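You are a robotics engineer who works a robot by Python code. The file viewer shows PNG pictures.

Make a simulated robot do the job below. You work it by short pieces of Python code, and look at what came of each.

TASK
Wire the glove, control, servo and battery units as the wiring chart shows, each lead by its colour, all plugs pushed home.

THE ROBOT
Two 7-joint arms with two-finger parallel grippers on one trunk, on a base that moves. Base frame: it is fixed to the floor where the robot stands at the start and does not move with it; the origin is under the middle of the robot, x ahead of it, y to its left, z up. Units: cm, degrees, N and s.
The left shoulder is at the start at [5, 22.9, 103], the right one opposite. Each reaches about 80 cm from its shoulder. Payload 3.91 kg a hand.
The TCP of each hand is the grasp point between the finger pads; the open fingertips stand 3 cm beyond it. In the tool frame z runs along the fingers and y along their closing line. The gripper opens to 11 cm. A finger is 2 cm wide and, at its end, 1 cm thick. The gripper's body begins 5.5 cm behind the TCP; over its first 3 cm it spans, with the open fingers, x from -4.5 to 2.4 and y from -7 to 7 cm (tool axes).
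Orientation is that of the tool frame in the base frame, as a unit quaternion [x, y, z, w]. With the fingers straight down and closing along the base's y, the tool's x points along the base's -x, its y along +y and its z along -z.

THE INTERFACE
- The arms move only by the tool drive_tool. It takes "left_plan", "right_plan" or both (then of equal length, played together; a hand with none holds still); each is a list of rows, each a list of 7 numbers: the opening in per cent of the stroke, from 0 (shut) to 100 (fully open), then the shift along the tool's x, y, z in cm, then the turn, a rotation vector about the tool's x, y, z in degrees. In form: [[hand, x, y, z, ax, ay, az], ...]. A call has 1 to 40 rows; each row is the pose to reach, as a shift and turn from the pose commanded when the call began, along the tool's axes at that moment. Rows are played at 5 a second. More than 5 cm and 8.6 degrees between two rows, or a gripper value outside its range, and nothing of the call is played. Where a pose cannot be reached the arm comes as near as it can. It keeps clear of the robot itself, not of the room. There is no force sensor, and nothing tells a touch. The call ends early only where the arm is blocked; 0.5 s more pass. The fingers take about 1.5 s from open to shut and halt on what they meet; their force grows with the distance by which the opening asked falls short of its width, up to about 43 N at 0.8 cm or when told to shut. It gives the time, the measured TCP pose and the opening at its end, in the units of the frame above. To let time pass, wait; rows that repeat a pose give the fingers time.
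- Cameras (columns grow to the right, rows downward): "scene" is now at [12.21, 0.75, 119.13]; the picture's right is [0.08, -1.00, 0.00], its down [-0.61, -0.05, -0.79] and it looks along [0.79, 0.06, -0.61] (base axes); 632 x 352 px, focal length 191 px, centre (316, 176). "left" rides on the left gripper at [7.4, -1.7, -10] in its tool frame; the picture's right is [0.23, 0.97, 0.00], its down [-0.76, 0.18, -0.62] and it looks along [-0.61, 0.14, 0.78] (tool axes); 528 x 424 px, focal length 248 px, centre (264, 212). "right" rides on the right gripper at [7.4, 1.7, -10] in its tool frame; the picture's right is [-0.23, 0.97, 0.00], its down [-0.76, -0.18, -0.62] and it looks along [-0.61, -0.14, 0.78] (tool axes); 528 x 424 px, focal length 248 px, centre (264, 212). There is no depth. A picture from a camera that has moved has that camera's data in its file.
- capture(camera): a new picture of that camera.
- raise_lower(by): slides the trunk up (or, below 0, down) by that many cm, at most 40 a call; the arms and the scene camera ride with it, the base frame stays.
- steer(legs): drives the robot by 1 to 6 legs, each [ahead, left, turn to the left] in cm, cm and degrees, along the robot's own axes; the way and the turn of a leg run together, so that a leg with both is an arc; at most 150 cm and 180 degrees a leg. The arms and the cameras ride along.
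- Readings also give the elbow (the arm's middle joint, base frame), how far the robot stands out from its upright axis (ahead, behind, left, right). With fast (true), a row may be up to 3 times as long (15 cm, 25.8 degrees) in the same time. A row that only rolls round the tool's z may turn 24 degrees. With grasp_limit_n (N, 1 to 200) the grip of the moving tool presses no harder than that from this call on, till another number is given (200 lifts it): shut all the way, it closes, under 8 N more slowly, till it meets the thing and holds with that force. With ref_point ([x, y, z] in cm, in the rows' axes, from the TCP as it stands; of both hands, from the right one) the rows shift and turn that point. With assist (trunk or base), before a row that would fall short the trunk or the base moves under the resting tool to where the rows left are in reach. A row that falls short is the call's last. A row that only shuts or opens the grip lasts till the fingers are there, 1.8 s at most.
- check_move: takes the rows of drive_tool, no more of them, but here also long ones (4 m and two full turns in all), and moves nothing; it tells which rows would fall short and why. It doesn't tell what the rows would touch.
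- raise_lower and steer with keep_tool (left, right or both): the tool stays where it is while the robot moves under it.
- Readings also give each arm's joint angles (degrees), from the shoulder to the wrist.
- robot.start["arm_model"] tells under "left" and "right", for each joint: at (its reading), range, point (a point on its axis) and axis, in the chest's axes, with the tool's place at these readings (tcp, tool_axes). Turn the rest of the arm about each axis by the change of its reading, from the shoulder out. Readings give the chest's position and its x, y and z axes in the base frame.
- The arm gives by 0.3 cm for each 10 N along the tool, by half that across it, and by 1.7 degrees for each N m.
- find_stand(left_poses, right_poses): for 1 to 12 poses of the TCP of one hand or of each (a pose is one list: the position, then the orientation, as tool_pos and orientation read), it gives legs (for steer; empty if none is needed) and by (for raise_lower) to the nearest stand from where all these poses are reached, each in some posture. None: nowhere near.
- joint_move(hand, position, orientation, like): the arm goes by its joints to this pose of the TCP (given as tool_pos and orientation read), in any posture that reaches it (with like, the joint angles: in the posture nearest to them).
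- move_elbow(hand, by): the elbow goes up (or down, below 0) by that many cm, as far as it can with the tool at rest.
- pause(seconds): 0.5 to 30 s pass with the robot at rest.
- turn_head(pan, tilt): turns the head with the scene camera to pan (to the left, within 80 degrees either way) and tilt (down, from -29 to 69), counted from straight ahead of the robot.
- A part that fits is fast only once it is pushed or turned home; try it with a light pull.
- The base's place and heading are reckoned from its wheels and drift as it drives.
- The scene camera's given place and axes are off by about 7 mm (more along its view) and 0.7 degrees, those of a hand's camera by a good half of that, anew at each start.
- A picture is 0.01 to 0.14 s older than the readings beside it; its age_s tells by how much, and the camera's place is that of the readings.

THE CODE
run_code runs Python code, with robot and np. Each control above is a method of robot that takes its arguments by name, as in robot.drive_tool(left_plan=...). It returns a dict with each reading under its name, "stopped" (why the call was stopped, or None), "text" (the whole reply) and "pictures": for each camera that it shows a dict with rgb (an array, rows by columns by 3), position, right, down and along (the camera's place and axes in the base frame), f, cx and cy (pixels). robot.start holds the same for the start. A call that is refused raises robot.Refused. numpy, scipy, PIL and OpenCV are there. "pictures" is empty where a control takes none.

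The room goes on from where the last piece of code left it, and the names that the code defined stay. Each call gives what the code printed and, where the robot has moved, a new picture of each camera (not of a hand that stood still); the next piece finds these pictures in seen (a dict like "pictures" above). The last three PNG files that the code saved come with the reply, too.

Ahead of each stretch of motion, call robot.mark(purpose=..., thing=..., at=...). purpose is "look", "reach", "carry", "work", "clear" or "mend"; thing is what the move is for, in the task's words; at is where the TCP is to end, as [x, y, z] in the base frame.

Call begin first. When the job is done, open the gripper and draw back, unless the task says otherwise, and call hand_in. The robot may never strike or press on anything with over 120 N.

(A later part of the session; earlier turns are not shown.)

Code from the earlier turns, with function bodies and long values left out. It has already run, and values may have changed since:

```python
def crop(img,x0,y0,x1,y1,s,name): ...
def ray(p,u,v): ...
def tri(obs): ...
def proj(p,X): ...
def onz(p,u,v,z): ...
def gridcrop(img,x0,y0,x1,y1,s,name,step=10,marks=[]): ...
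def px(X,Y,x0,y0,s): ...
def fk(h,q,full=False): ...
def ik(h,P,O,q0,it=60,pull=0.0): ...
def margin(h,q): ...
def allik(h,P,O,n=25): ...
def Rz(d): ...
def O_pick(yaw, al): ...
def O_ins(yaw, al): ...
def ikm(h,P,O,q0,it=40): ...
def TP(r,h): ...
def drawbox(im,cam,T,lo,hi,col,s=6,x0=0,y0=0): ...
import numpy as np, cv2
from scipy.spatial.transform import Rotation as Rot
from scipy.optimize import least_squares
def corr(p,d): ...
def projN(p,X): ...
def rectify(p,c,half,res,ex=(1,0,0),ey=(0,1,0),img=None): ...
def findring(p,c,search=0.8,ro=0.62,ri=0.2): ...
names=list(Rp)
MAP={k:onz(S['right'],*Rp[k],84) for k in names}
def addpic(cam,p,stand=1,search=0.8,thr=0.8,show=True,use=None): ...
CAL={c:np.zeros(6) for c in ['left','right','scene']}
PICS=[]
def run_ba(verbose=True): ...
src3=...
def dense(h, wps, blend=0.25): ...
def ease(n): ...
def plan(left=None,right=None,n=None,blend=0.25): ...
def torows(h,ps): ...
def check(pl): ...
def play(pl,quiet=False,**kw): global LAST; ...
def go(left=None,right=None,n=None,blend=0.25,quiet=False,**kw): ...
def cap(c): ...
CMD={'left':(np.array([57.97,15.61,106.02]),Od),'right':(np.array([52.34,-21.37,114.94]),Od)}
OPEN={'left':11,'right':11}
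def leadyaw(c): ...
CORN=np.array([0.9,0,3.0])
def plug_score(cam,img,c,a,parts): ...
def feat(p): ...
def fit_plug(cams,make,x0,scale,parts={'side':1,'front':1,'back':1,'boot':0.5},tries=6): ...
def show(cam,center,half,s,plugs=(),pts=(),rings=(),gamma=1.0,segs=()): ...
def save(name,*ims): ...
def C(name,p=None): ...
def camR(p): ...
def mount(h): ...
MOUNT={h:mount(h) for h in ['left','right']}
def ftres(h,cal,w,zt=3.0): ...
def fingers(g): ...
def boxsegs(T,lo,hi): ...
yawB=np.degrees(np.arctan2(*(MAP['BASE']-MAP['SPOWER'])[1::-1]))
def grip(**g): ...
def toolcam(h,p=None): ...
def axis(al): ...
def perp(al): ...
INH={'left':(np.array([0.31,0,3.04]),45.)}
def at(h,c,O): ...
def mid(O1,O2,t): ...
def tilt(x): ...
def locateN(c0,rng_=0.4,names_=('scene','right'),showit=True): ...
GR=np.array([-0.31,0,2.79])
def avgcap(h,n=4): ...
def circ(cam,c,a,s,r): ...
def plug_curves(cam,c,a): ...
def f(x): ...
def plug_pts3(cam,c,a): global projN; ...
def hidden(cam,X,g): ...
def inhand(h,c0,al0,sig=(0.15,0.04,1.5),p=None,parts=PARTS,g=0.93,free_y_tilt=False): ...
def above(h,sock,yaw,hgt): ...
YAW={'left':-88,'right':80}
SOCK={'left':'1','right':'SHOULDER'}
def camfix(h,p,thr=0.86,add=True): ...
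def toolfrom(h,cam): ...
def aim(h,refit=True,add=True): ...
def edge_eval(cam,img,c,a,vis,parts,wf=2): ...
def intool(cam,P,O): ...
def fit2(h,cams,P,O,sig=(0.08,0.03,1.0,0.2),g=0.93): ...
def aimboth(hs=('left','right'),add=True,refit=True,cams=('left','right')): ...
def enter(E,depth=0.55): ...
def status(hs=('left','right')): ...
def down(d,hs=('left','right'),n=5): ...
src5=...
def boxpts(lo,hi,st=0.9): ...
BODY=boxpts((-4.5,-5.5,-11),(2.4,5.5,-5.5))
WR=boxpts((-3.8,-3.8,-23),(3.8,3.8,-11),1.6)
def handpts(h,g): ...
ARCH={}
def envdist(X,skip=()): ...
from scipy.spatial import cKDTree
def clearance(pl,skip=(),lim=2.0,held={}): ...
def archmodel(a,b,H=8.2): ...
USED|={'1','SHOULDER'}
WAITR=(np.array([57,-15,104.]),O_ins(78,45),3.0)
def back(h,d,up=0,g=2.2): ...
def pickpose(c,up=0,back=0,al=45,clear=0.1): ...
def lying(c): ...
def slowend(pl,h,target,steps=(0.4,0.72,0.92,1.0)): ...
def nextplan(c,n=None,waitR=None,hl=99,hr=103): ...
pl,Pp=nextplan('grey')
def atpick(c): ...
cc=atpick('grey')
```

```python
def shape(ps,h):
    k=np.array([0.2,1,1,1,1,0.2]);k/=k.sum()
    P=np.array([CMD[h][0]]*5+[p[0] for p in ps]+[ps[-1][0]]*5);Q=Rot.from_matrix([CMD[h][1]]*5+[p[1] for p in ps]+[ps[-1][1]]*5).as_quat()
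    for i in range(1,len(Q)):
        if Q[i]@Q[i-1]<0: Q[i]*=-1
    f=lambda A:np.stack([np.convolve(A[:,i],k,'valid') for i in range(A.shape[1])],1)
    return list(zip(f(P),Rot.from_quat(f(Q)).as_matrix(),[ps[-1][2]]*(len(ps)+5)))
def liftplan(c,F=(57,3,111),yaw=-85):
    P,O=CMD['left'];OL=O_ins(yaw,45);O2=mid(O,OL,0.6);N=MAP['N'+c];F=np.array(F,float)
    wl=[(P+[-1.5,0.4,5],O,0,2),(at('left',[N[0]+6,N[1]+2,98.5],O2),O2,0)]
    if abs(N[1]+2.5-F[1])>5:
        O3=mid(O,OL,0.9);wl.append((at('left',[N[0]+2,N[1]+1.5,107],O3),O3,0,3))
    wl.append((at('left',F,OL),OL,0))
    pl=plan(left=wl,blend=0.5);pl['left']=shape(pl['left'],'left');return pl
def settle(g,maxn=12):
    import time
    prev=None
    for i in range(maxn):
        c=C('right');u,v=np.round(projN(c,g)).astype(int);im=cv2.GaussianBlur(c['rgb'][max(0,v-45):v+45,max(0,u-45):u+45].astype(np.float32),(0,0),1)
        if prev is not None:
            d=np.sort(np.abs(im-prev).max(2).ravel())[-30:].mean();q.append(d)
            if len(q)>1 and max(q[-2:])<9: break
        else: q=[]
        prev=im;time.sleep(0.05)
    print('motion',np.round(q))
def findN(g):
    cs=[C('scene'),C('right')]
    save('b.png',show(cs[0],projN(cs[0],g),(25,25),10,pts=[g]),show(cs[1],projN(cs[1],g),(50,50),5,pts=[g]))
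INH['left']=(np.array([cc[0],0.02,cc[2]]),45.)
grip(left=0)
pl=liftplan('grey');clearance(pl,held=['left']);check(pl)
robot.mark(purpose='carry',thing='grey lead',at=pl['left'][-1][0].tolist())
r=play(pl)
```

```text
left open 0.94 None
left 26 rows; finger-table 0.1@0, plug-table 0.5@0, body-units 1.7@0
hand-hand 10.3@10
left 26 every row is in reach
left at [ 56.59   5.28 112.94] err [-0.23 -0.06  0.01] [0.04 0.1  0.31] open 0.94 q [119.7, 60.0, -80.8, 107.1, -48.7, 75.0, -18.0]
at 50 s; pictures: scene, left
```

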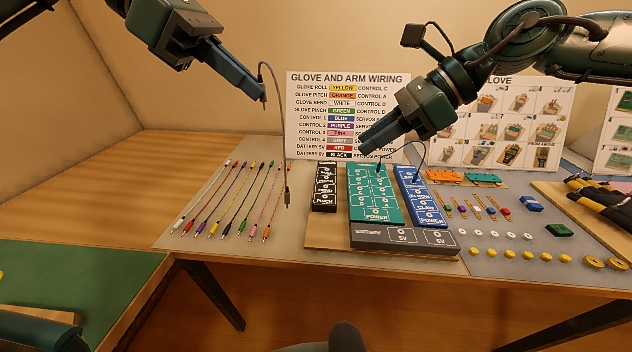

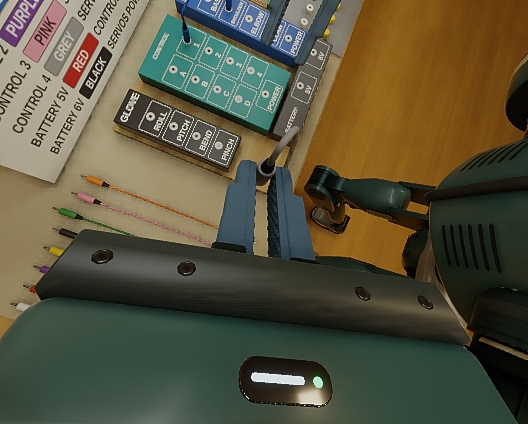

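```python
g=np.array([56,0,93.]);settle(g);findN(g)
def locateN(c0,rng_=0.4,names_=('scene','right'),tries=10):
    cs=[C(n,avgcap(n,2)) for n in names_];c0=np.array(c0,float)
    x,s=fit_plug(cs,lambda x:(c0+x[:3],tilt(2*np.tanh(x[3:]/2))),[0,0,0,0,0],list(np.broadcast_to(rng_,3))+[1,1],parts={'side':1,'front':1,'back':0.4,'back2':0.7,'bootbase':0.5,'boot':0.7},tries=tries)
    c=c0+x[:3];t=2*np.tanh(x[3:]/2);print('N',c,'tilt',t,'score',round(s,2))
    save('a.png',*[show(k,projN(k,c),16 if n=='scene' else 32,16 if n=='scene' else 8,[(c,tilt(t))],gamma=0.7) for n,k in zip(names_,cs)])
    return c,t
Nc,Nt=locateN(g,[0.8,0.8,0.2],tries=14)
```

```text
motion [139. 138. 150. 159.  95.  92.  59.   5.   3.]
N [55.94  0.15 92.81] tilt [-2.    0.53] score 0.63
at 56 s; pictures: b.png, a.png
```

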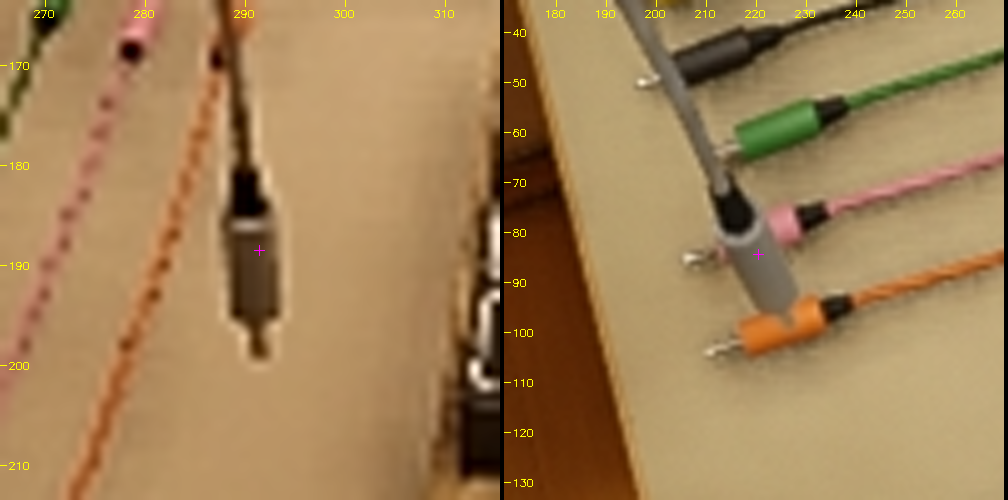

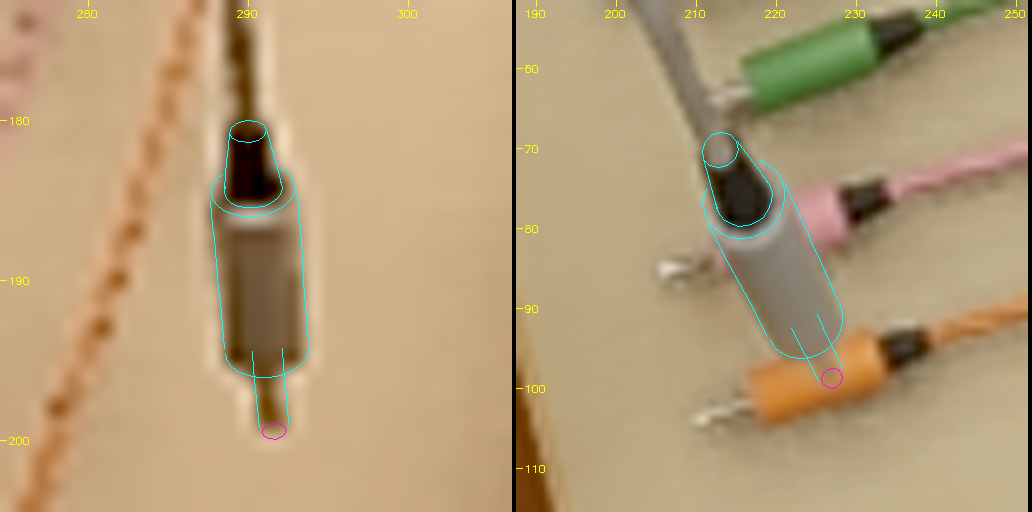

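```python
def approachN(Nc,yaw=80,thing=''):
    INH['right']=(GR.copy(),45.);OR=O_ins(yaw,45);d=Rz(yaw)[:,0]
    wr=[(at('right',Nc-4*d+[0,0,1.5],OR),OR,3.0),(at('right',Nc,OR),OR,3.0,2.5)]
    pl=plan(right=wr,n=9,blend=0.5);clearance(pl)
    robot.mark(purpose='reach',thing=thing,at=wr[-1][0].tolist());play(pl)
    c,al,im=inhand('right',GR,44.,sig=(0.25,0.25,1.2),g=3,free_y_tilt=True);return c,al,im
def closeR(c,al):
    grip(right=0);c=c*[1,0,1]
    c,al,im=inhand('right',c,al,sig=(0.08,0.03,0.8));INH['right']=(c,al);return im
c,al,i1=approachN(Nc,thing='grey lead, second plug')
ok=np.linalg.norm(c-GR)<0.45
if ok: i2=closeR(c,al);save('a.png',i1,i2)
else: save('a.png',i1)
def carryplan(sl,sr,yl=-88,yr=80,hgt=1.2,via=(-2,3,5),n=16):
    SOCK.update(left=sl,right=sr);YAW.update(left=yl,right=yr);W={}
    for h in SOCK:
        P,O=above(h,SOCK[h],YAW[h],hgt);W[h]=[(P+np.array(via if not isinstance(via,dict) else via[h]),O,0),(P+[0,0,2],O,0,1.2),(P,O,0,1.5)]
    return plan(left=W['left'],right=W['right'],n=n,blend=0.6)
pl=carryplan('4','ELBOW');clearance(pl,held=['left','right']);check(pl)
```

```text
right 9 rows; 
hand-hand 5.1@8
right at [55.63 -1.57 94.93] err [-0.    0.01 -0.08] [-0.08  0.16 -0.12] open 2.95 q [116.3, 22.4, -109.9, 106.8, -51.7, 32.0, -23.5]
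right perp,y,tilt,ytilt [-0.05 -0.11  0.13 -1.74] score 0.65 c [-0.34 -0.11  2.76] al 44.1
right open 0.87 None
right perp,y,tilt,ytilt [ 0.01 -0.01  0.09 -0.04] score 0.58 c [-0.34 -0.01  2.76] al 44.2
left 16 rows; plug-units 1.2@15
right 16 rows; plug-units 1.2@15, finger-plugSHOULDER 2.0@15
hand-hand 5.1@0
left 16 left hand would fall short: row 9, 10, 11, 12, 13, 14, 15, 16 (row 9: the arm would meet the other arm; short by 2.4 cm and 0.0 degrees; the last pose is in reach with the trunk moved by 15.0 cm; with assist the robot looks for a place from which the rows are in reach)
right 16 every row is in reach
at 60 s; pictures: scene, right, a.png
```

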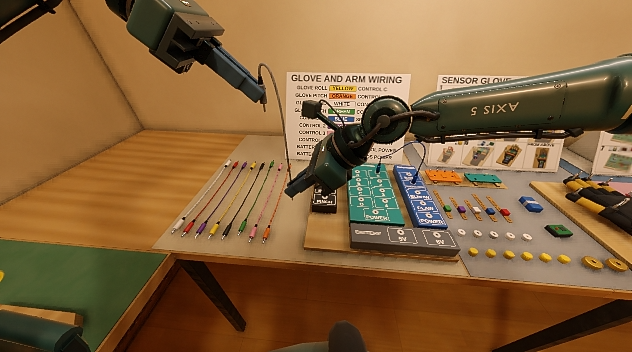

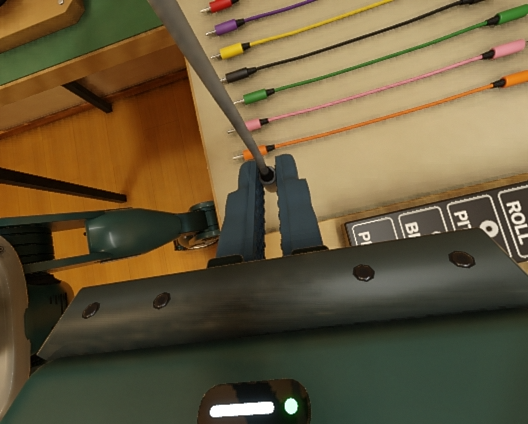

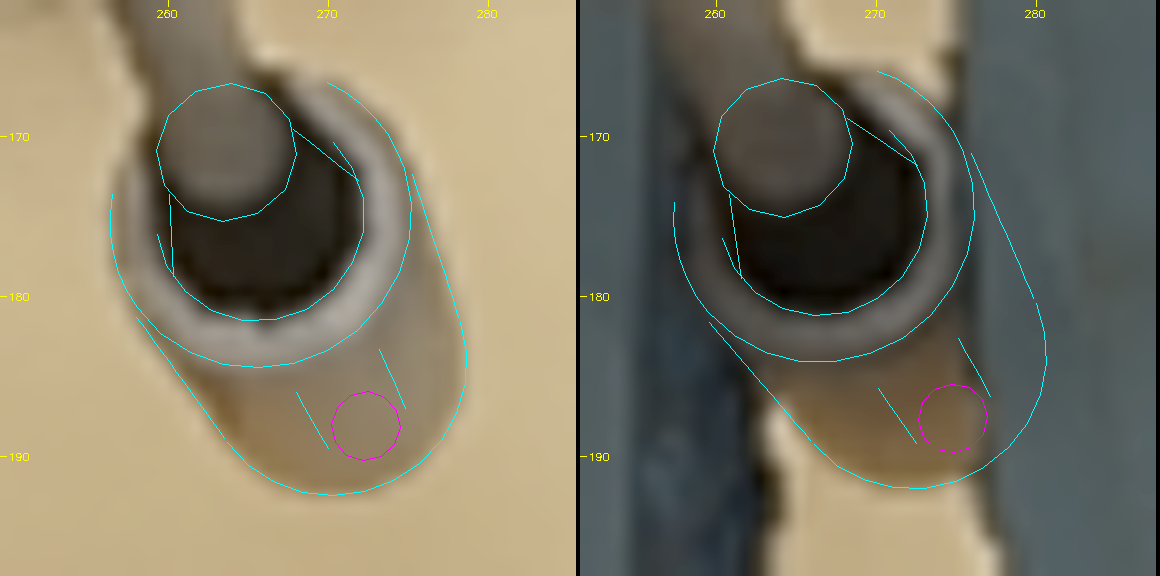

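```python
def check(pl):
    t=robot.check_move(**{h+'_plan':torows(h,ps[:40]) for h,ps in pl.items()})['text'];print(t);return 'short' not in t
THING='grey lead plugs'
if check(pl):
    robot.mark(purpose='carry',thing='grey lead',at=pl['left'][-1][0].tolist())
    r=play(pl);st=aimboth()
```

```text
every row is in reach
left at [ 61.33 -20.18  89.69] err [-0.02 -0.07 -0.02] [-0.08  0.14  0.04] open 0.94 q [96.9, 20.6, -98.6, 92.9, -76.3, 39.0, -10.4]
right at [ 63.89 -33.74  89.99] err [-0.16  0.03 -0.  ] [-0.11  0.11  0.06] open 0.86 q [99.4, 51.3, -103.8, 77.3, -40.4, 69.1, -75.0]
left rings {'6V': (0.91, 0.1), '5V': (0.9, 0.1), 'SPOWER': (0.94, 0.1), 'CLAW': (0.94, 0.1), 'ELBOW': (0.92, 0.1), 'BASE': (0.94, 0.2), '2': (0.93, 0.0), 'B': (0.87, 0.2), 'A': (0.94, 0.1)} d [ 0.01  0.04 -0.   -0.05  0.03  0.05]
right rings {'6V': (0.91, 0.1), '5V': (0.92, 0.1), 'SPOWER': (0.96, 0.1), 'BASE': (0.94, 0.1), 'CPOWER': (0.91, 0.1), '4': (0.94, 0.1), '3': (0.94, 0.1), '2': (0.95, 0.1), 'C': (0.92, 0.1)} d [ 0.06  0.05 -0.05  0.02  0.    0.03]
left fit2 perp,y,tilt,ray [ 0.   -0.    0.25  0.1 ] scores [np.float64(0.72), np.float64(0.55)] c [0.24 0.03 3.12] al 45.2
>> left tip - socket [0.02 0.09 1.14] axis [-0.22  0.23] tool vs cmd [0.04 0.11 0.04]
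right fit2 perp,y,tilt,ray [-0.01  0.    0.39  0.11] scores [np.float64(0.66), np.float64(0.62)] c [-0.4  -0.02  2.85] al 44.6
>> right tip - socket [-0.03 -0.03  1.16] axis [-0.08 -0.47] tool vs cmd [-0.02 -0.03  0.07]
at 63 s; pictures: scene, right, left, a.png
```

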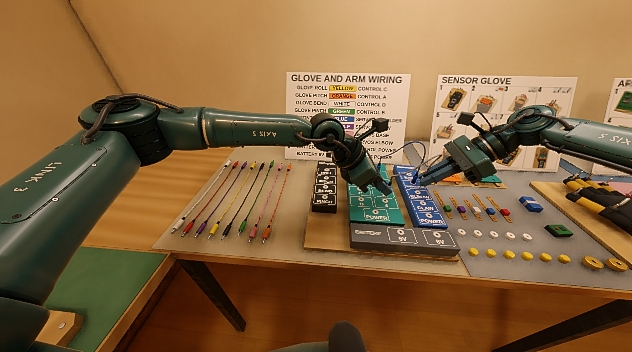

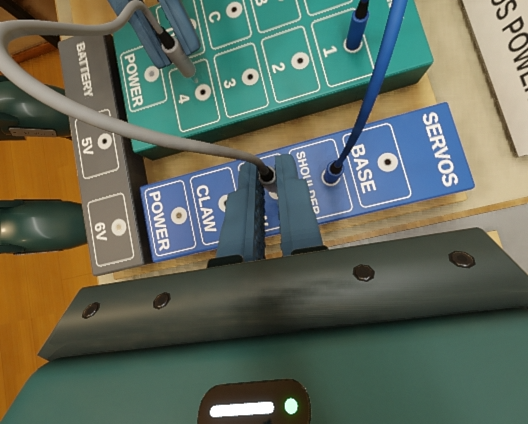

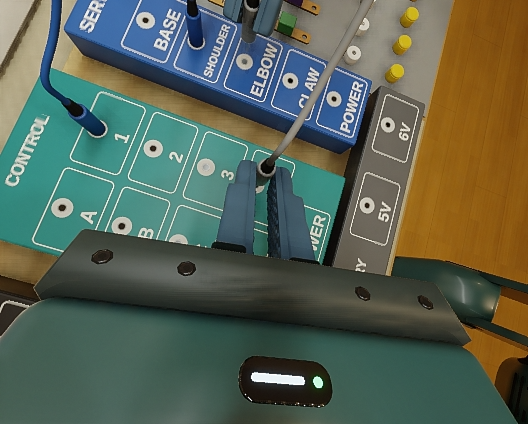

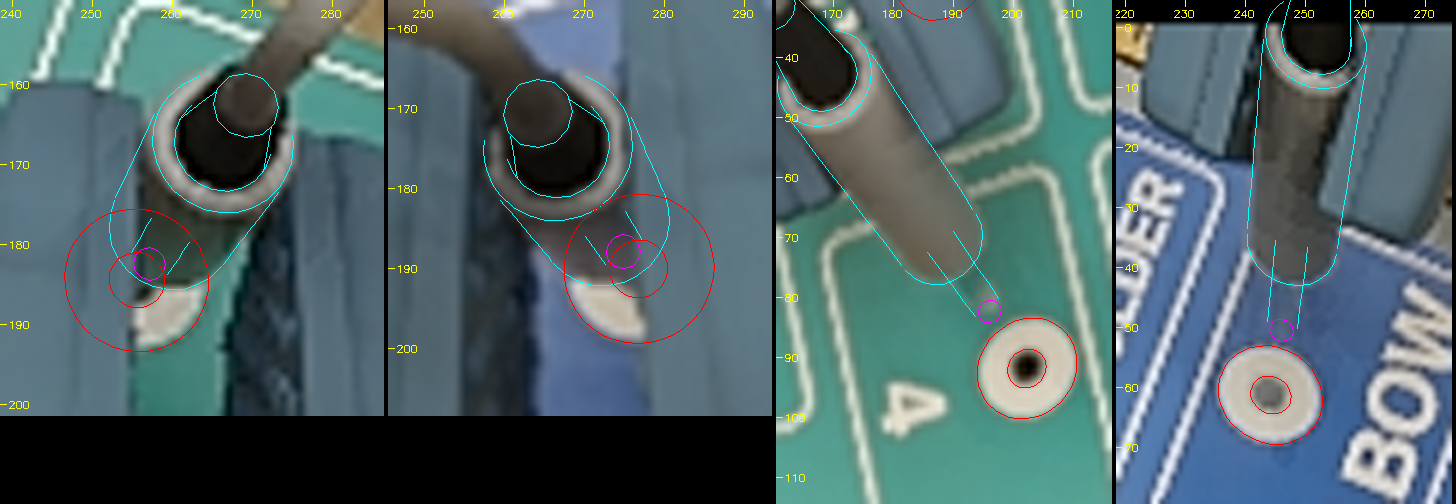

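```python
def camfix(h,p,thr=0.86,add=True,verbose=False):
    pc=corr(p,CAL[h]);obs={}
    for k in names:
        if k in USED: continue
        uv,s=findring(pc,MAP[k],0.5)
        if s>thr: obs[k]=(uv,s)
    if not obs: print(h,'no rings');return pc,obs
    X=np.array([MAP[k] for k in obs]);U=np.array([v[0] for v in obs.values()])
    s=least_squares(lambda d:np.r_[(projN(corr(p,CAL[h]+d),X)-U).ravel()/0.3,d/[.08,.08,.08,.12,.12,.12]],np.zeros(6),loss='soft_l1',f_scale=2)
    e=projN(corr(p,CAL[h]+s.x),X)-U
    if add or verbose: print(h,'rings',list(obs),'max px',round(np.linalg.norm(e,axis=1).max(),2),'d',s.x)
    if add: PICS.append(dict(cam=h,p=p,stand=1,obs={k:v for (k,v),q in zip(obs.items(),e) if np.linalg.norm(q)<0.8}))
    return corr(p,CAL[h]+s.x),obs
def insert(st,hs=('left','right')):
    enter({h:st[h][3] for h in hs});o=status(hs)
    if all(o[h][2]<-0.2 and np.linalg.norm(o[h][:2])<0.15 for h in hs):
        robot.mark(purpose='work',thing=THING,at=(CMD[hs[0]][0]-[0,0,1.72]).tolist())
        down(1.72,hs,n=6);return status(hs)
    print('NOT IN');return o
o=insert(st)
```

```text
left at [ 61.31 -20.1   88.11] err [-0.02  0.11  0.09] [-0.15  0.07  0.08] open 0.94 q [95.3, 20.3, -99.6, 92.8, -77.9, 37.2, -10.4]
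right at [ 63.93 -33.73  88.54] err [-0.15  0.01  0.26] [-0.07 -0.27 -0.09] open 0.87 q [98.4, 51.3, -105.4, 77.6, -39.7, 67.0, -76.8]
>> left tip - socket [-0.02 -0.02 -0.44] tool vs cmd [0.01 0.12 0.14]
>> right tip - socket [-0.03  0.   -0.4 ] tool vs cmd [-0.08 -0.02  0.22]
left at [ 61.39 -20.23  87.24] err [ 0.06 -0.02  0.94] [-0.87 -0.16 -0.01] open 0.94 q [93.9, 20.5, -100.2, 92.8, -79.1, 35.6, -10.6]
right at [ 63.94 -33.76  87.37] err [-0.14 -0.02  0.81] [ 0.28 -0.51 -0.  ] open 0.87 q [96.7, 51.2, -105.1, 77.0, -39.6, 66.2, -78.2]
>> left tip - socket [-0.   -0.03 -1.45] tool vs cmd [0.   0.16 0.82]
>> right tip - socket [-0.02  0.01 -1.44] tool vs cmd [-0.09 -0.06  0.89]
at 66 s; pictures: scene, right, left, a.png
```

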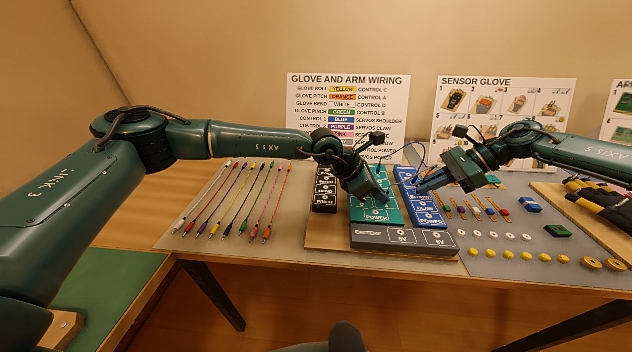

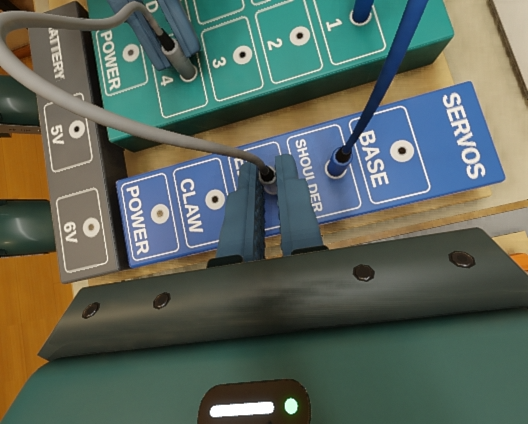

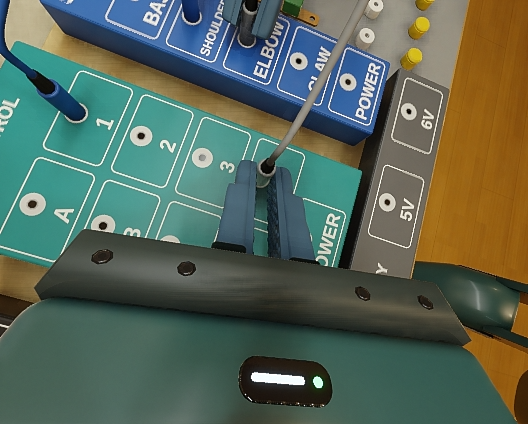

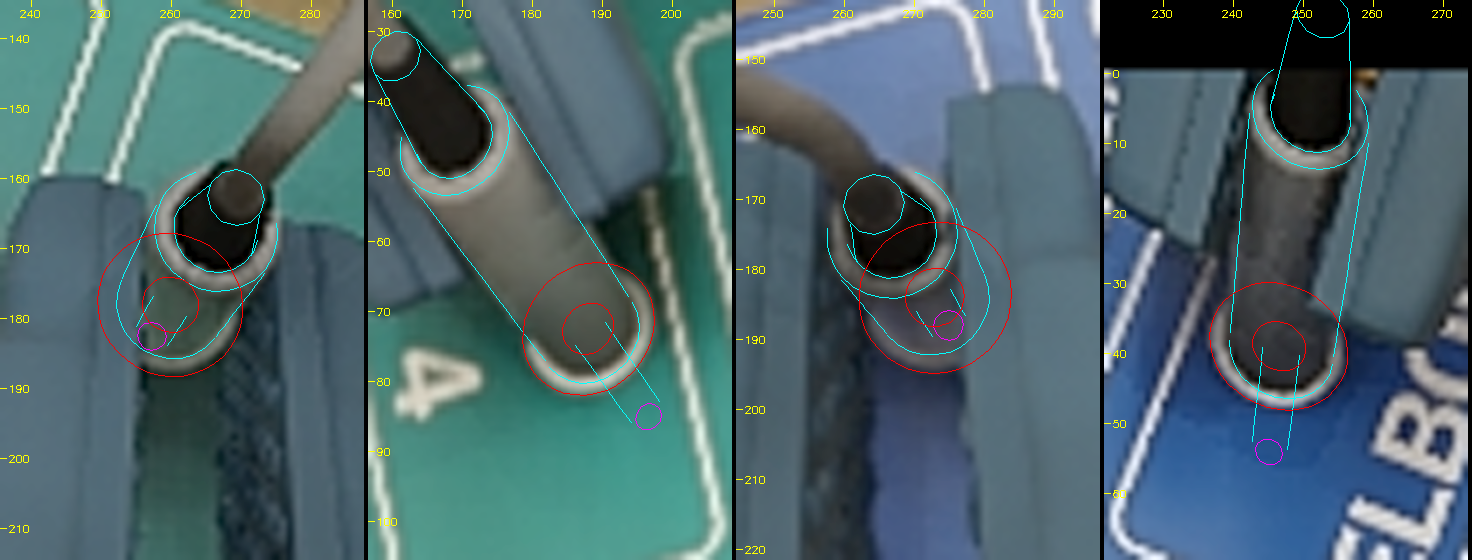

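```python
def pulltest(o,hs=('left','right')):
    robot.mark(purpose='work',thing=THING+' (light pull)',at=(CMD[hs[0]][0]+[0,0,1.0]).tolist())
    down(-0.97,hs,n=4);o2=status(hs)
    return all(o2[h][2]-o[h][2]<0.06 and o2[h][2]<-1.3 for h in hs)
def finish(c,nxt,**kw):
    USED.update(SOCK.values());ARCH[c]=archmodel(SOCK['left'],SOCK['right'])
    robot.mark(purpose='clear',thing=c+' lead',at=back('left',5)[0].tolist())
    grip(left=2.2,right=2.2)
    pl,Pp=nextplan(nxt,**kw);clearance(pl)
    if check(pl):
        robot.mark(purpose='reach',thing=nxt+' lead',at=Pp.tolist());play(pl);return atpick(nxt)
lying('pink')
if pulltest(o): cc=finish('grey','pink')
```

```text
pink far plug off by [-0.07  0.16] 0.62
left at [ 61.31 -20.24  87.14] err [-0.02 -0.03 -0.13] [0.1  0.18 0.12] open 0.94 q [94.4, 20.2, -100.1, 92.6, -78.6, 36.8, -10.4]
right at [ 63.99 -33.73  87.39] err [-0.09  0.01 -0.14] [-0.11  0.11  0.06] open 0.87 q [97.1, 51.1, -105.2, 77.3, -40.1, 66.7, -77.3]
>> left tip - socket [-0.01 -0.02 -1.44] tool vs cmd [ 0.04  0.09 -0.1 ]
>> right tip - socket [-0.03  0.   -1.43] tool vs cmd [-0.04 -0.03 -0.07]
left open 2.15 None
right open 2.21 None
left 25 rows; finger-table 0.1@24, finger-plug4 0.6@0, finger-archgrey 1.1@0, finger-units 1.3@0
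right 25 rows; finger-plugELBOW 0.5@0, finger-archgrey 0.9@0, finger-units 1.2@0, finger-plugSHOULDER 1.3@0, finger-archblue 1.5@0
hand-hand 8.6@0
every row is in reach
left at [80.03  7.24 82.83] err [0.02 0.08 0.13] [-0.1   0.15 -0.14] open 2.14 q [101.4, 39.1, -118.4, 94.1, -130.6, 50.2, -99.1]
right at [ 56.92 -15.01 103.9 ] err [-0.08 -0.01 -0.1 ] [-0.1   0.11  0.09] open 3.02 q [119.7, 43.0, -101.5, 103.4, -42.4, 55.7, -35.8]
left perp,y,tilt,ytilt [0.02 0.09 0.   0.27] score 0.6 c [0.29 0.09 3.03] al 45.0
expected [0.28 0.   3.02]
at 75 s; pictures: scene, right, left, a.png
```

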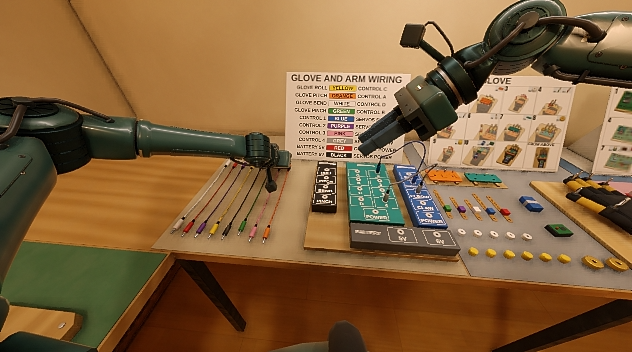

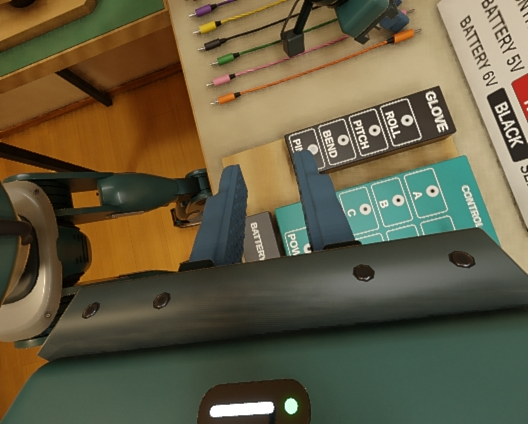

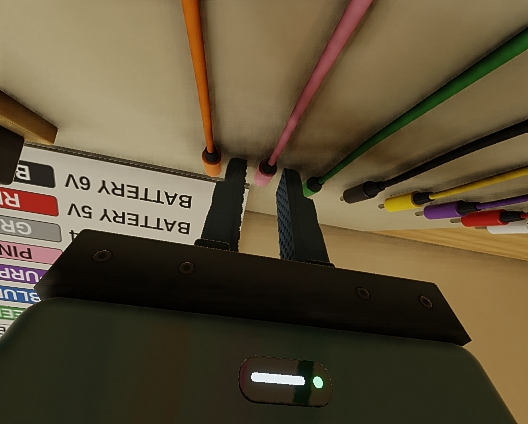

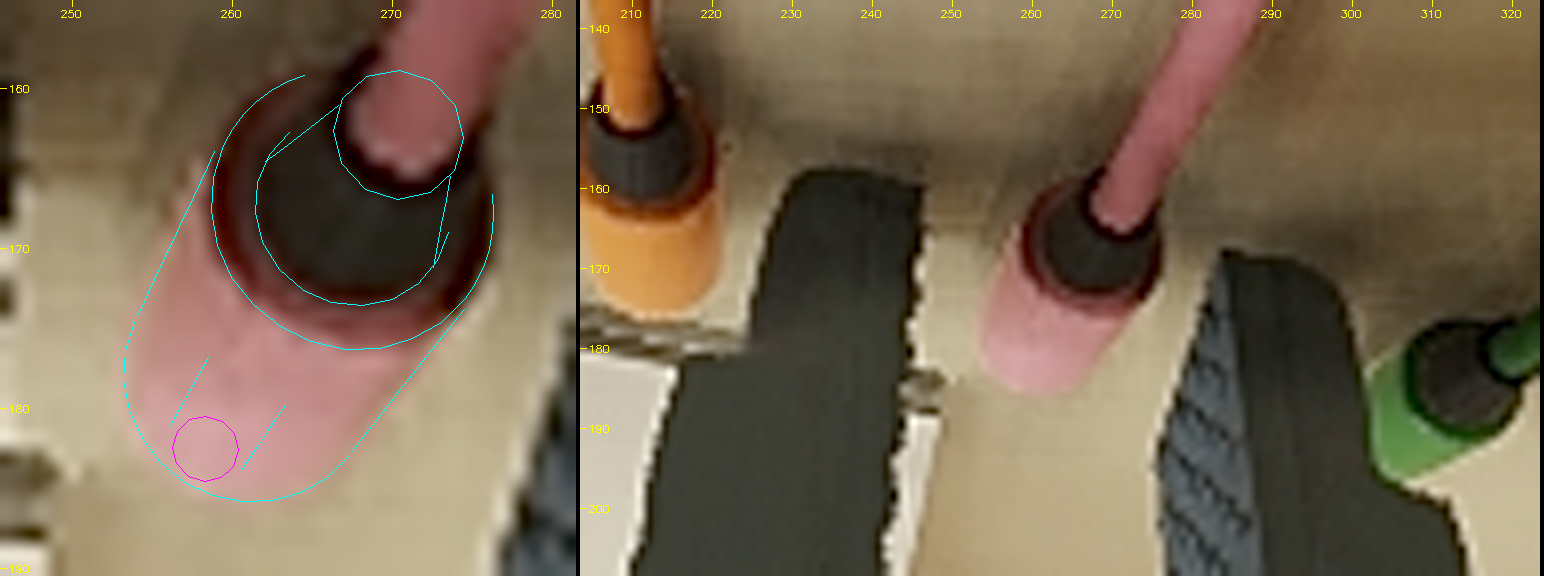

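```python
def liftlead(c,cc,F=(57,3,111),yaw=-85):
    INH['left']=(np.array([cc[0]-0.04,0.02,cc[2]+0.08]),45.)
    r=grip(left=0)
    assert 0.8<r['left_opening']<1.1
    pl=liftplan(c,F,yaw);clearance(pl,held=['left'])
    if check(pl):
        robot.mark(purpose='carry',thing=c+' lead',at=pl['left'][-1][0].tolist());play(pl)
liftlead('pink',cc)
```

```text
left open 0.94 None
left 26 rows; finger-table 0.1@0, plug-table 0.5@0, plug-chart 1.9@0
hand-hand 16.7@9
every row is in reach
left at [ 56.79   5.46 112.96] err [-0.02  0.09 -0.06] [-0.12  0.18  0.1 ] open 0.94 q [132.6, 60.2, -97.3, 107.0, -42.3, 70.1, -23.3]
at 81 s; pictures: scene, left
```

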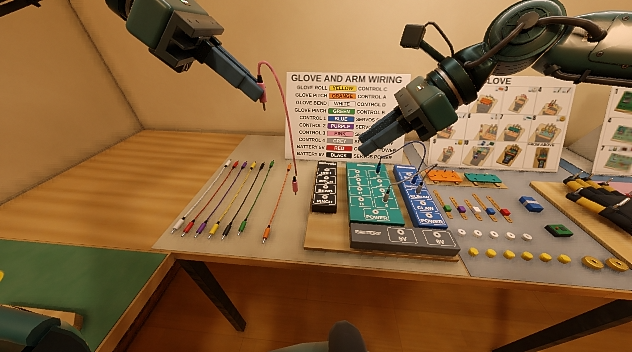

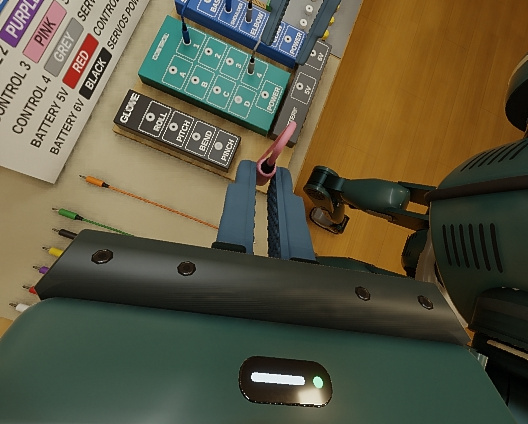

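```python
g=np.array([56,0.1,92.9]);settle(g,20);findN(g);Nc,Nt=locateN(g,[0.8,0.8,0.2],tries=14)
```

```text
motion [153. 152. 147. 118. 148. 157. 154. 150. 144. 121.  90.   3.  12.  15.   2.  16.  27.  14.   5.]
N [55.82  0.2  92.99] tilt [-2.    0.14] score 0.68
at 90 s; pictures: b.png, a.png
```

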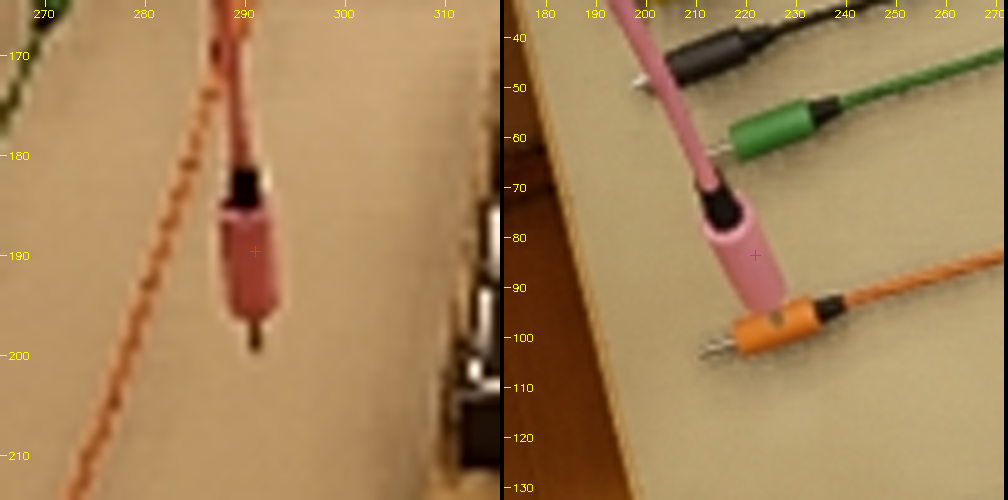

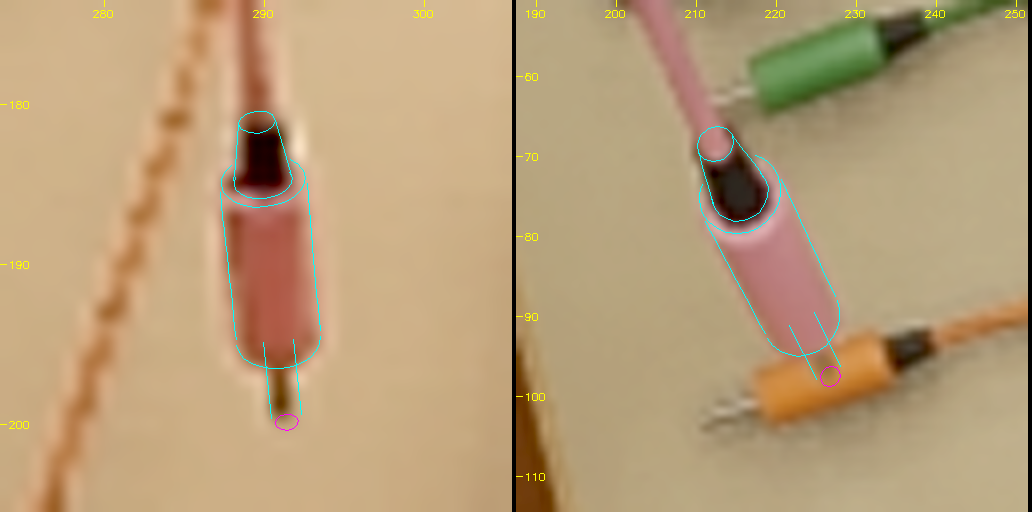

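```python
def archmodel(a,b,lean=0,H=8.2):
    t=np.linspace(0,np.pi,60);A,B=MAP[a],MAP[b];d=(B-A)/np.linalg.norm(B-A);n=np.cross([0,0,1],d);n*=np.sign(n[0]) if abs(n[0])>0.3 else np.sign(n[1])
    hh=H*np.sin(t)**0.7;th=np.radians(lean)*(hh/H)**0.6
    return A+np.outer((1-np.cos(t))/2,B-A)+np.outer(3.4+hh*np.cos(th),[0,0,1])+np.outer(hh*np.sin(th),n)
ARCH['blue']=archmodel('1','SHOULDER',0);ARCH['grey']=archmodel('4','ELBOW',-40)
cs=C('scene');cl_=C('left')
save('b.png',show(cs,(400,175),(50,45),9,segs=list(ARCH.values())),show(cl_,(230,40),(70,50),5,segs=list(ARCH.values())))
c,al,i1=approachN(Nc,thing='pink lead, second plug')
if np.linalg.norm(c-GR)<0.45: i2=closeR(c,al);save('a.png',i1,i2)
else: save('a.png',i1)
def carryplan(sl,sr,yl=-88,yr=80,hgt=1.2,zr=100,zl=101,n=None,offl=(0,1,0),offr=(0,-0.5,0)):
    SOCK.update(left=sl,right=sr);YAW.update(left=yl,right=yr);W={}
    for h,z,off in (('left',zl,offl),('right',zr,offr)):
        P,O=above(h,SOCK[h],YAW[h],hgt);P0,O0=CMD[h];dz=z-(P+O@INH[h][0])[2];top=P+[0,0,dz]+np.array(off)
        w1=P0+0.3*(top-P0)
        if h=='right': w1[2]=top[2]
        W[h]=[(w1,mid(O0,O,0.3),0,3),(top,O,0,7),(P+[0,0,2],O,0,3.5),(P,O,0,1.5)]
    return plan(left=W['left'],right=W['right'],n=n,blend=0.5)
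def span(pl): print('plug distance',np.round([np.linalg.norm(a[0]+a[1]@INH['left'][0]-b[0]-b[1]@INH['right'][0]) for a,b in zip(pl['left'],pl['right'])]))
pl=carryplan('3','BASE');clearance(pl,held=['left','right'],lim=3);check(pl);span(pl)
```

```text
right 9 rows; 
hand-hand 5.0@8
right at [55.46 -1.55 95.09] err [-0.05 -0.03 -0.09] [-0.18 -0.06 -0.22] open 3.02 q [117.0, 22.5, -109.8, 107.4, -52.3, 32.0, -22.3]
right perp,y,tilt,ytilt [ 0.01  0.22 -0.02 -1.46] score 0.7 c [-0.3   0.22  2.8 ] al 44.0
right open 0.94 None
right perp,y,tilt,ytilt [ 0.    0.   -0.34  0.1 ] score 0.65 c [-0.3  0.   2.8] al 43.6
left 17 rows; plug-units 1.2@16, finger-plug4 2.0@16, finger-archgrey 2.3@16
right 17 rows; plug-units 1.2@16, finger-archblue 1.8@15, plug-archblue 1.8@9, finger-plugSHOULDER 2.0@16
hand-hand 5.0@0
every row is in reach
plug distance [17. 15. 12. 10.  9.  9. 10. 10. 11. 12. 13. 13. 13. 12. 12. 12. 12.]
at 93 s; pictures: scene, right, b.png, a.png
```

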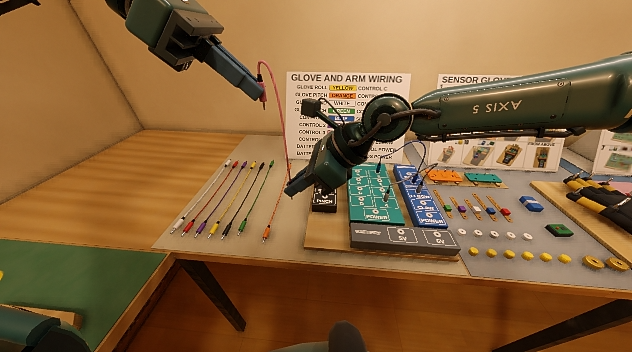

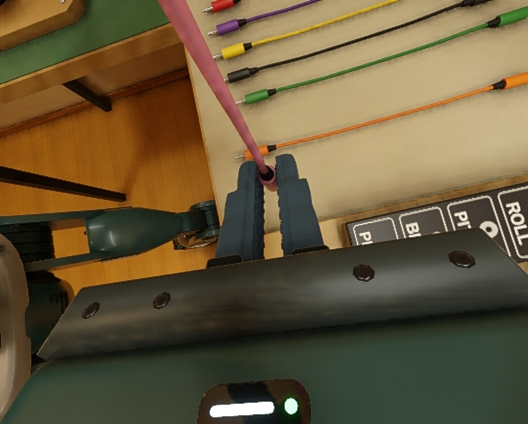

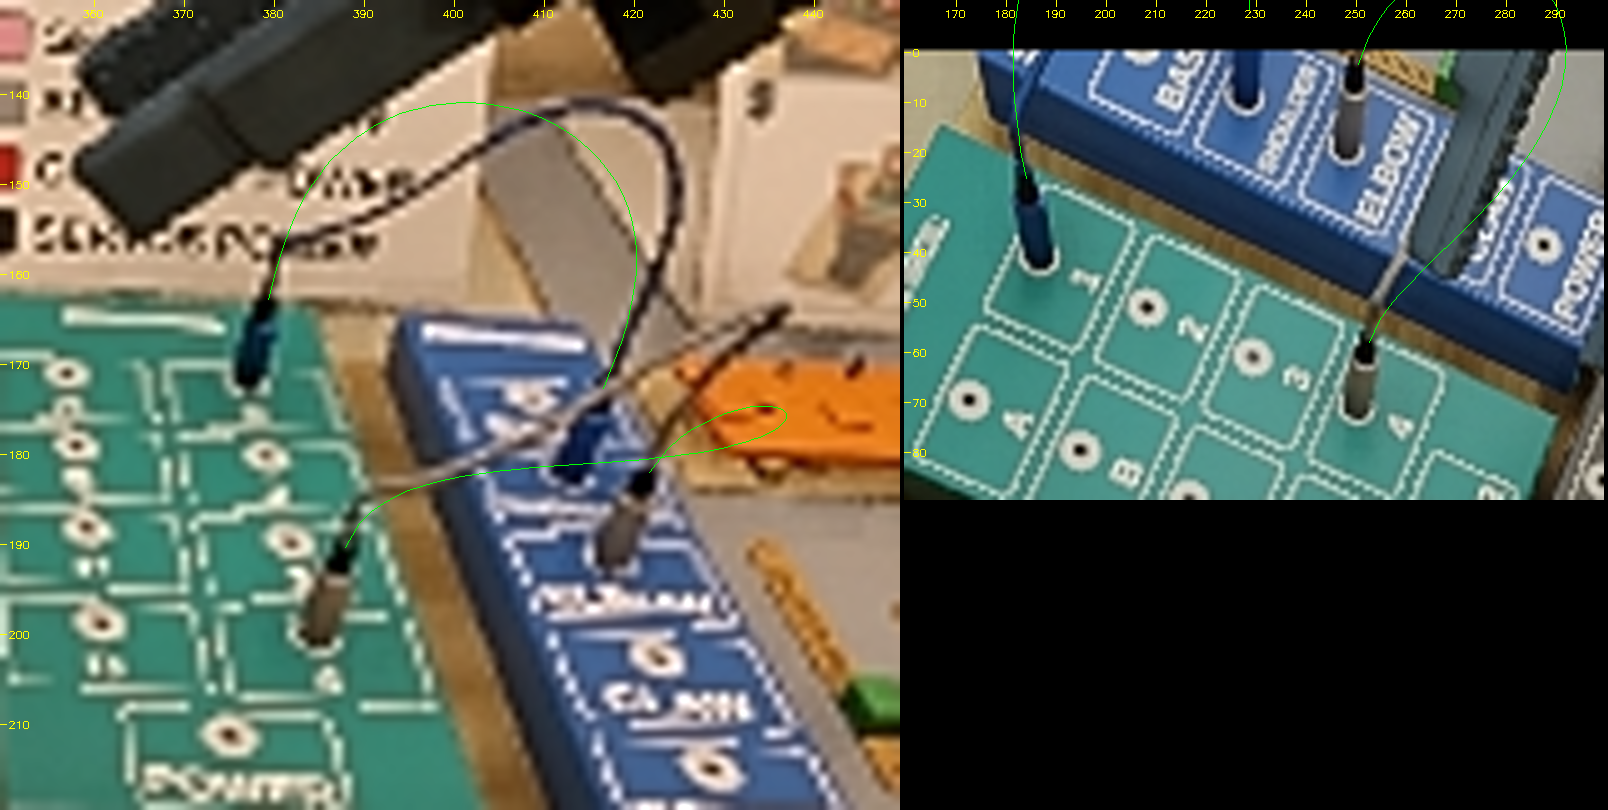

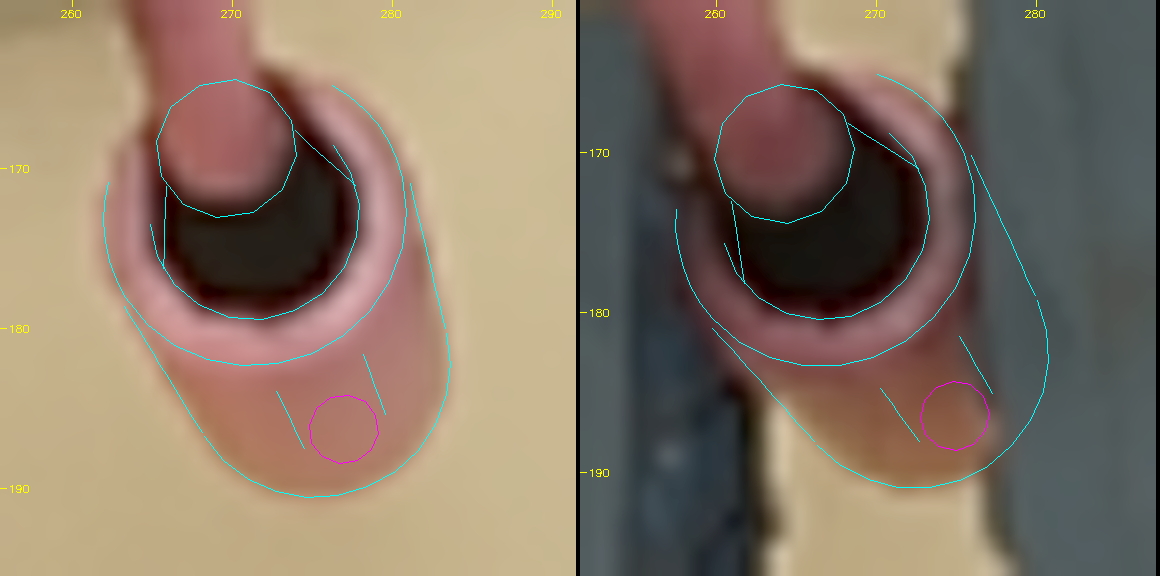

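```python
from scipy.interpolate import BSpline
def fitarch(a,b,views,lean=0):
    A=MAP[a]+[0,0,3.48];B=MAP[b]+[0,0,3.48];m=archmodel(a,b,lean);n=10
    kn=np.r_[0,0,0,np.linspace(0,1,n-2),1,1,1];M=BSpline.design_matrix(np.linspace(0,1,80),kn,3).toarray()
    def curve(x): return M@np.vstack([A,A+[0,0,0.9],x.reshape(-1,3),B+[0,0,0.9],B])
    def res(x):
        X=curve(x);out=[]
        for cam,U in views:
            z=(X-cam['position'])@cam['along'];uv=projN(cam,X);a_=uv[:-1];d=np.diff(uv,axis=0)
            for u in np.array(U,float):
                t=np.clip(((u-a_)*d).sum(1)/((d*d).sum(1)+1e-9),0,1);e=np.linalg.norm(a_+t[:,None]*d-u,axis=1)*np.abs(z[:-1])/cam['f'];out.append(e.min()/0.2)
        L=np.linalg.norm(np.diff(X,axis=0),axis=1)
        return np.r_[out,(L.sum()-22.2)/0.3,(L-L.mean())*3,np.diff(X,2,axis=0).ravel()*12]
    s=least_squares(res,m[[7,16,25,34,43,52]].ravel(),max_nfev=60);X=curve(s.x)
    print(a,b,'cost',round(s.cost,1),'top',X[X[:,2].argmax()]);print(X[::10].round(1).tolist());return X
def pcam(P,dz=0):
    c=corr(P['p'],CAL[P['cam']]+P.get('pn',0));c['position']=c['position']+[0,0,dz];return c
PLh,PRh=PICS[-2],PICS[-1];print(PLh['cam'],PRh['cam'])
ARCH['blue']=fitarch('1','SHOULDER',[(cs,[(379.5,163),(381,156.5),(388,154.5),(397,150.5),(406,144.5),(414,141.3),(420,142),(424,147),(424,155),(422,162),(419,169)]),(pcam(PRh),[(352,135),(365,100),(380,60),(392,20),(397,0)]),(pcam(PLh),[(52,93),(45,75),(47,50),(53,20),(58,0)])],15)
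ARCH['grey']=fitarch('4','ELBOW',[(cs,[(391,184),(398,182),(408,177),(418,172),(428,167),(437,163.8),(431,167),(425,174)]),(pcam(PRh,-2.58),[(145,10),(135,6),(120,18),(90,27),(40,27),(10,32),(0,50),(10,75),(50,105),(120,130),(200,147),(250,158)]),(pcam(PLh,-2.58),[(290,135),(330,70),(370,0)])],-35)
clearance(pl,held=['left','right'],lim=3)
```

```text
left right
1 SHOULDER cost 4.1 top [ 69.39 -30.65  96.11]
[[73.3, -23.8, 87.4], [73.2, -24.0, 89.4], [72.3, -26.0, 91.1], [71.3, -27.9, 93.5], [70.1, -29.7, 95.7], [68.8, -31.5, 95.7], [68.1, -32.5, 93.1], [68.1, -32.7, 89.9]]
4 ELBOW cost 6.0 top [ 60.5  -30.52  95.37]
[[61.4, -22.5, 87.4], [61.3, -22.7, 89.3], [60.7, -24.6, 90.8], [60.1, -26.8, 93.1], [60.1, -29.3, 95.1], [61.3, -31.5, 95.0], [63.1, -32.2, 93.0], [64.2, -32.1, 90.1]]
left 17 rows; plug-units 1.2@16, finger-plug4 2.0@16, finger-archgrey 2.2@16
right 17 rows; plug-units 1.2@16, plug-archblue 1.3@9, finger-archblue 1.9@16, finger-plugSHOULDER 2.0@16
hand-hand 5.0@0
at 93 s; pictures: none, as the robot has not moved
```

```python
pl=carryplan('3','BASE',zr=101.2,zl=102);clearance(pl,held=['left','right'],lim=3);THING='pink lead plugs'
if check(pl):
    robot.mark(purpose='carry',thing='pink lead',at=pl['left'][-1][0].tolist())
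    r=play(pl);st=aimboth()
```

```text
left 17 rows; plug-units 1.2@16, finger-plug4 2.0@16, finger-archgrey 2.2@16
right 17 rows; plug-units 1.2@16, finger-archblue 1.9@12, finger-plugSHOULDER 2.0@16, plug-archblue 2.4@9
hand-hand 4.9@0
every row is in reach
left at [ 65.21 -20.55  89.78] err [-0.1  -0.02 -0.02] [-0.01  0.22  0.01] open 0.94 q [103.2, 16.3, -108.4, 82.7, -55.9, 35.0, -26.7]
right at [ 72.09 -34.72  90.16] err [ 0.15 -0.02  0.15] [ 0.09 -0.02  0.21] open 0.94 q [94.9, 33.9, -100.2, 46.0, -38.5, 80.0, -83.4]
left rings ['6V', '5V', 'SPOWER', 'CLAW', 'BASE', 'CPOWER', '2', 'A'] max px 0.17 d [-0.02  0.05 -0.08 -0.02  0.03 -0.01]
right rings ['6V', '5V', 'SPOWER', 'CLAW', '3', '2', 'B', 'A'] max px 0.45 d [-0.04  0.06 -0.01 -0.11 -0.01  0.07]
left fit2 perp,y,tilt,ray [ 0.01  0.01  0.11 -0.03] scores [np.float64(0.79), np.float64(0.75)] c [0.27 0.03 3.09] al 45.1
>> left tip - socket [-0.05  0.1   1.26] axis [-0.25  0.07] tool vs cmd [-0.02  0.1   0.02]
right fit2 perp,y,tilt,ray [-0.   -0.01  0.23  0.13] scores [np.float64(0.75), np.float64(0.75)] c [-0.37 -0.02  2.9 ] al 43.9
>> right tip - socket [-0.05 -0.    1.16] axis [ 0.04 -0.15] tool vs cmd [-0.04 -0.03  0.08]
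at 98 s; pictures: scene, right, left, a.png
```

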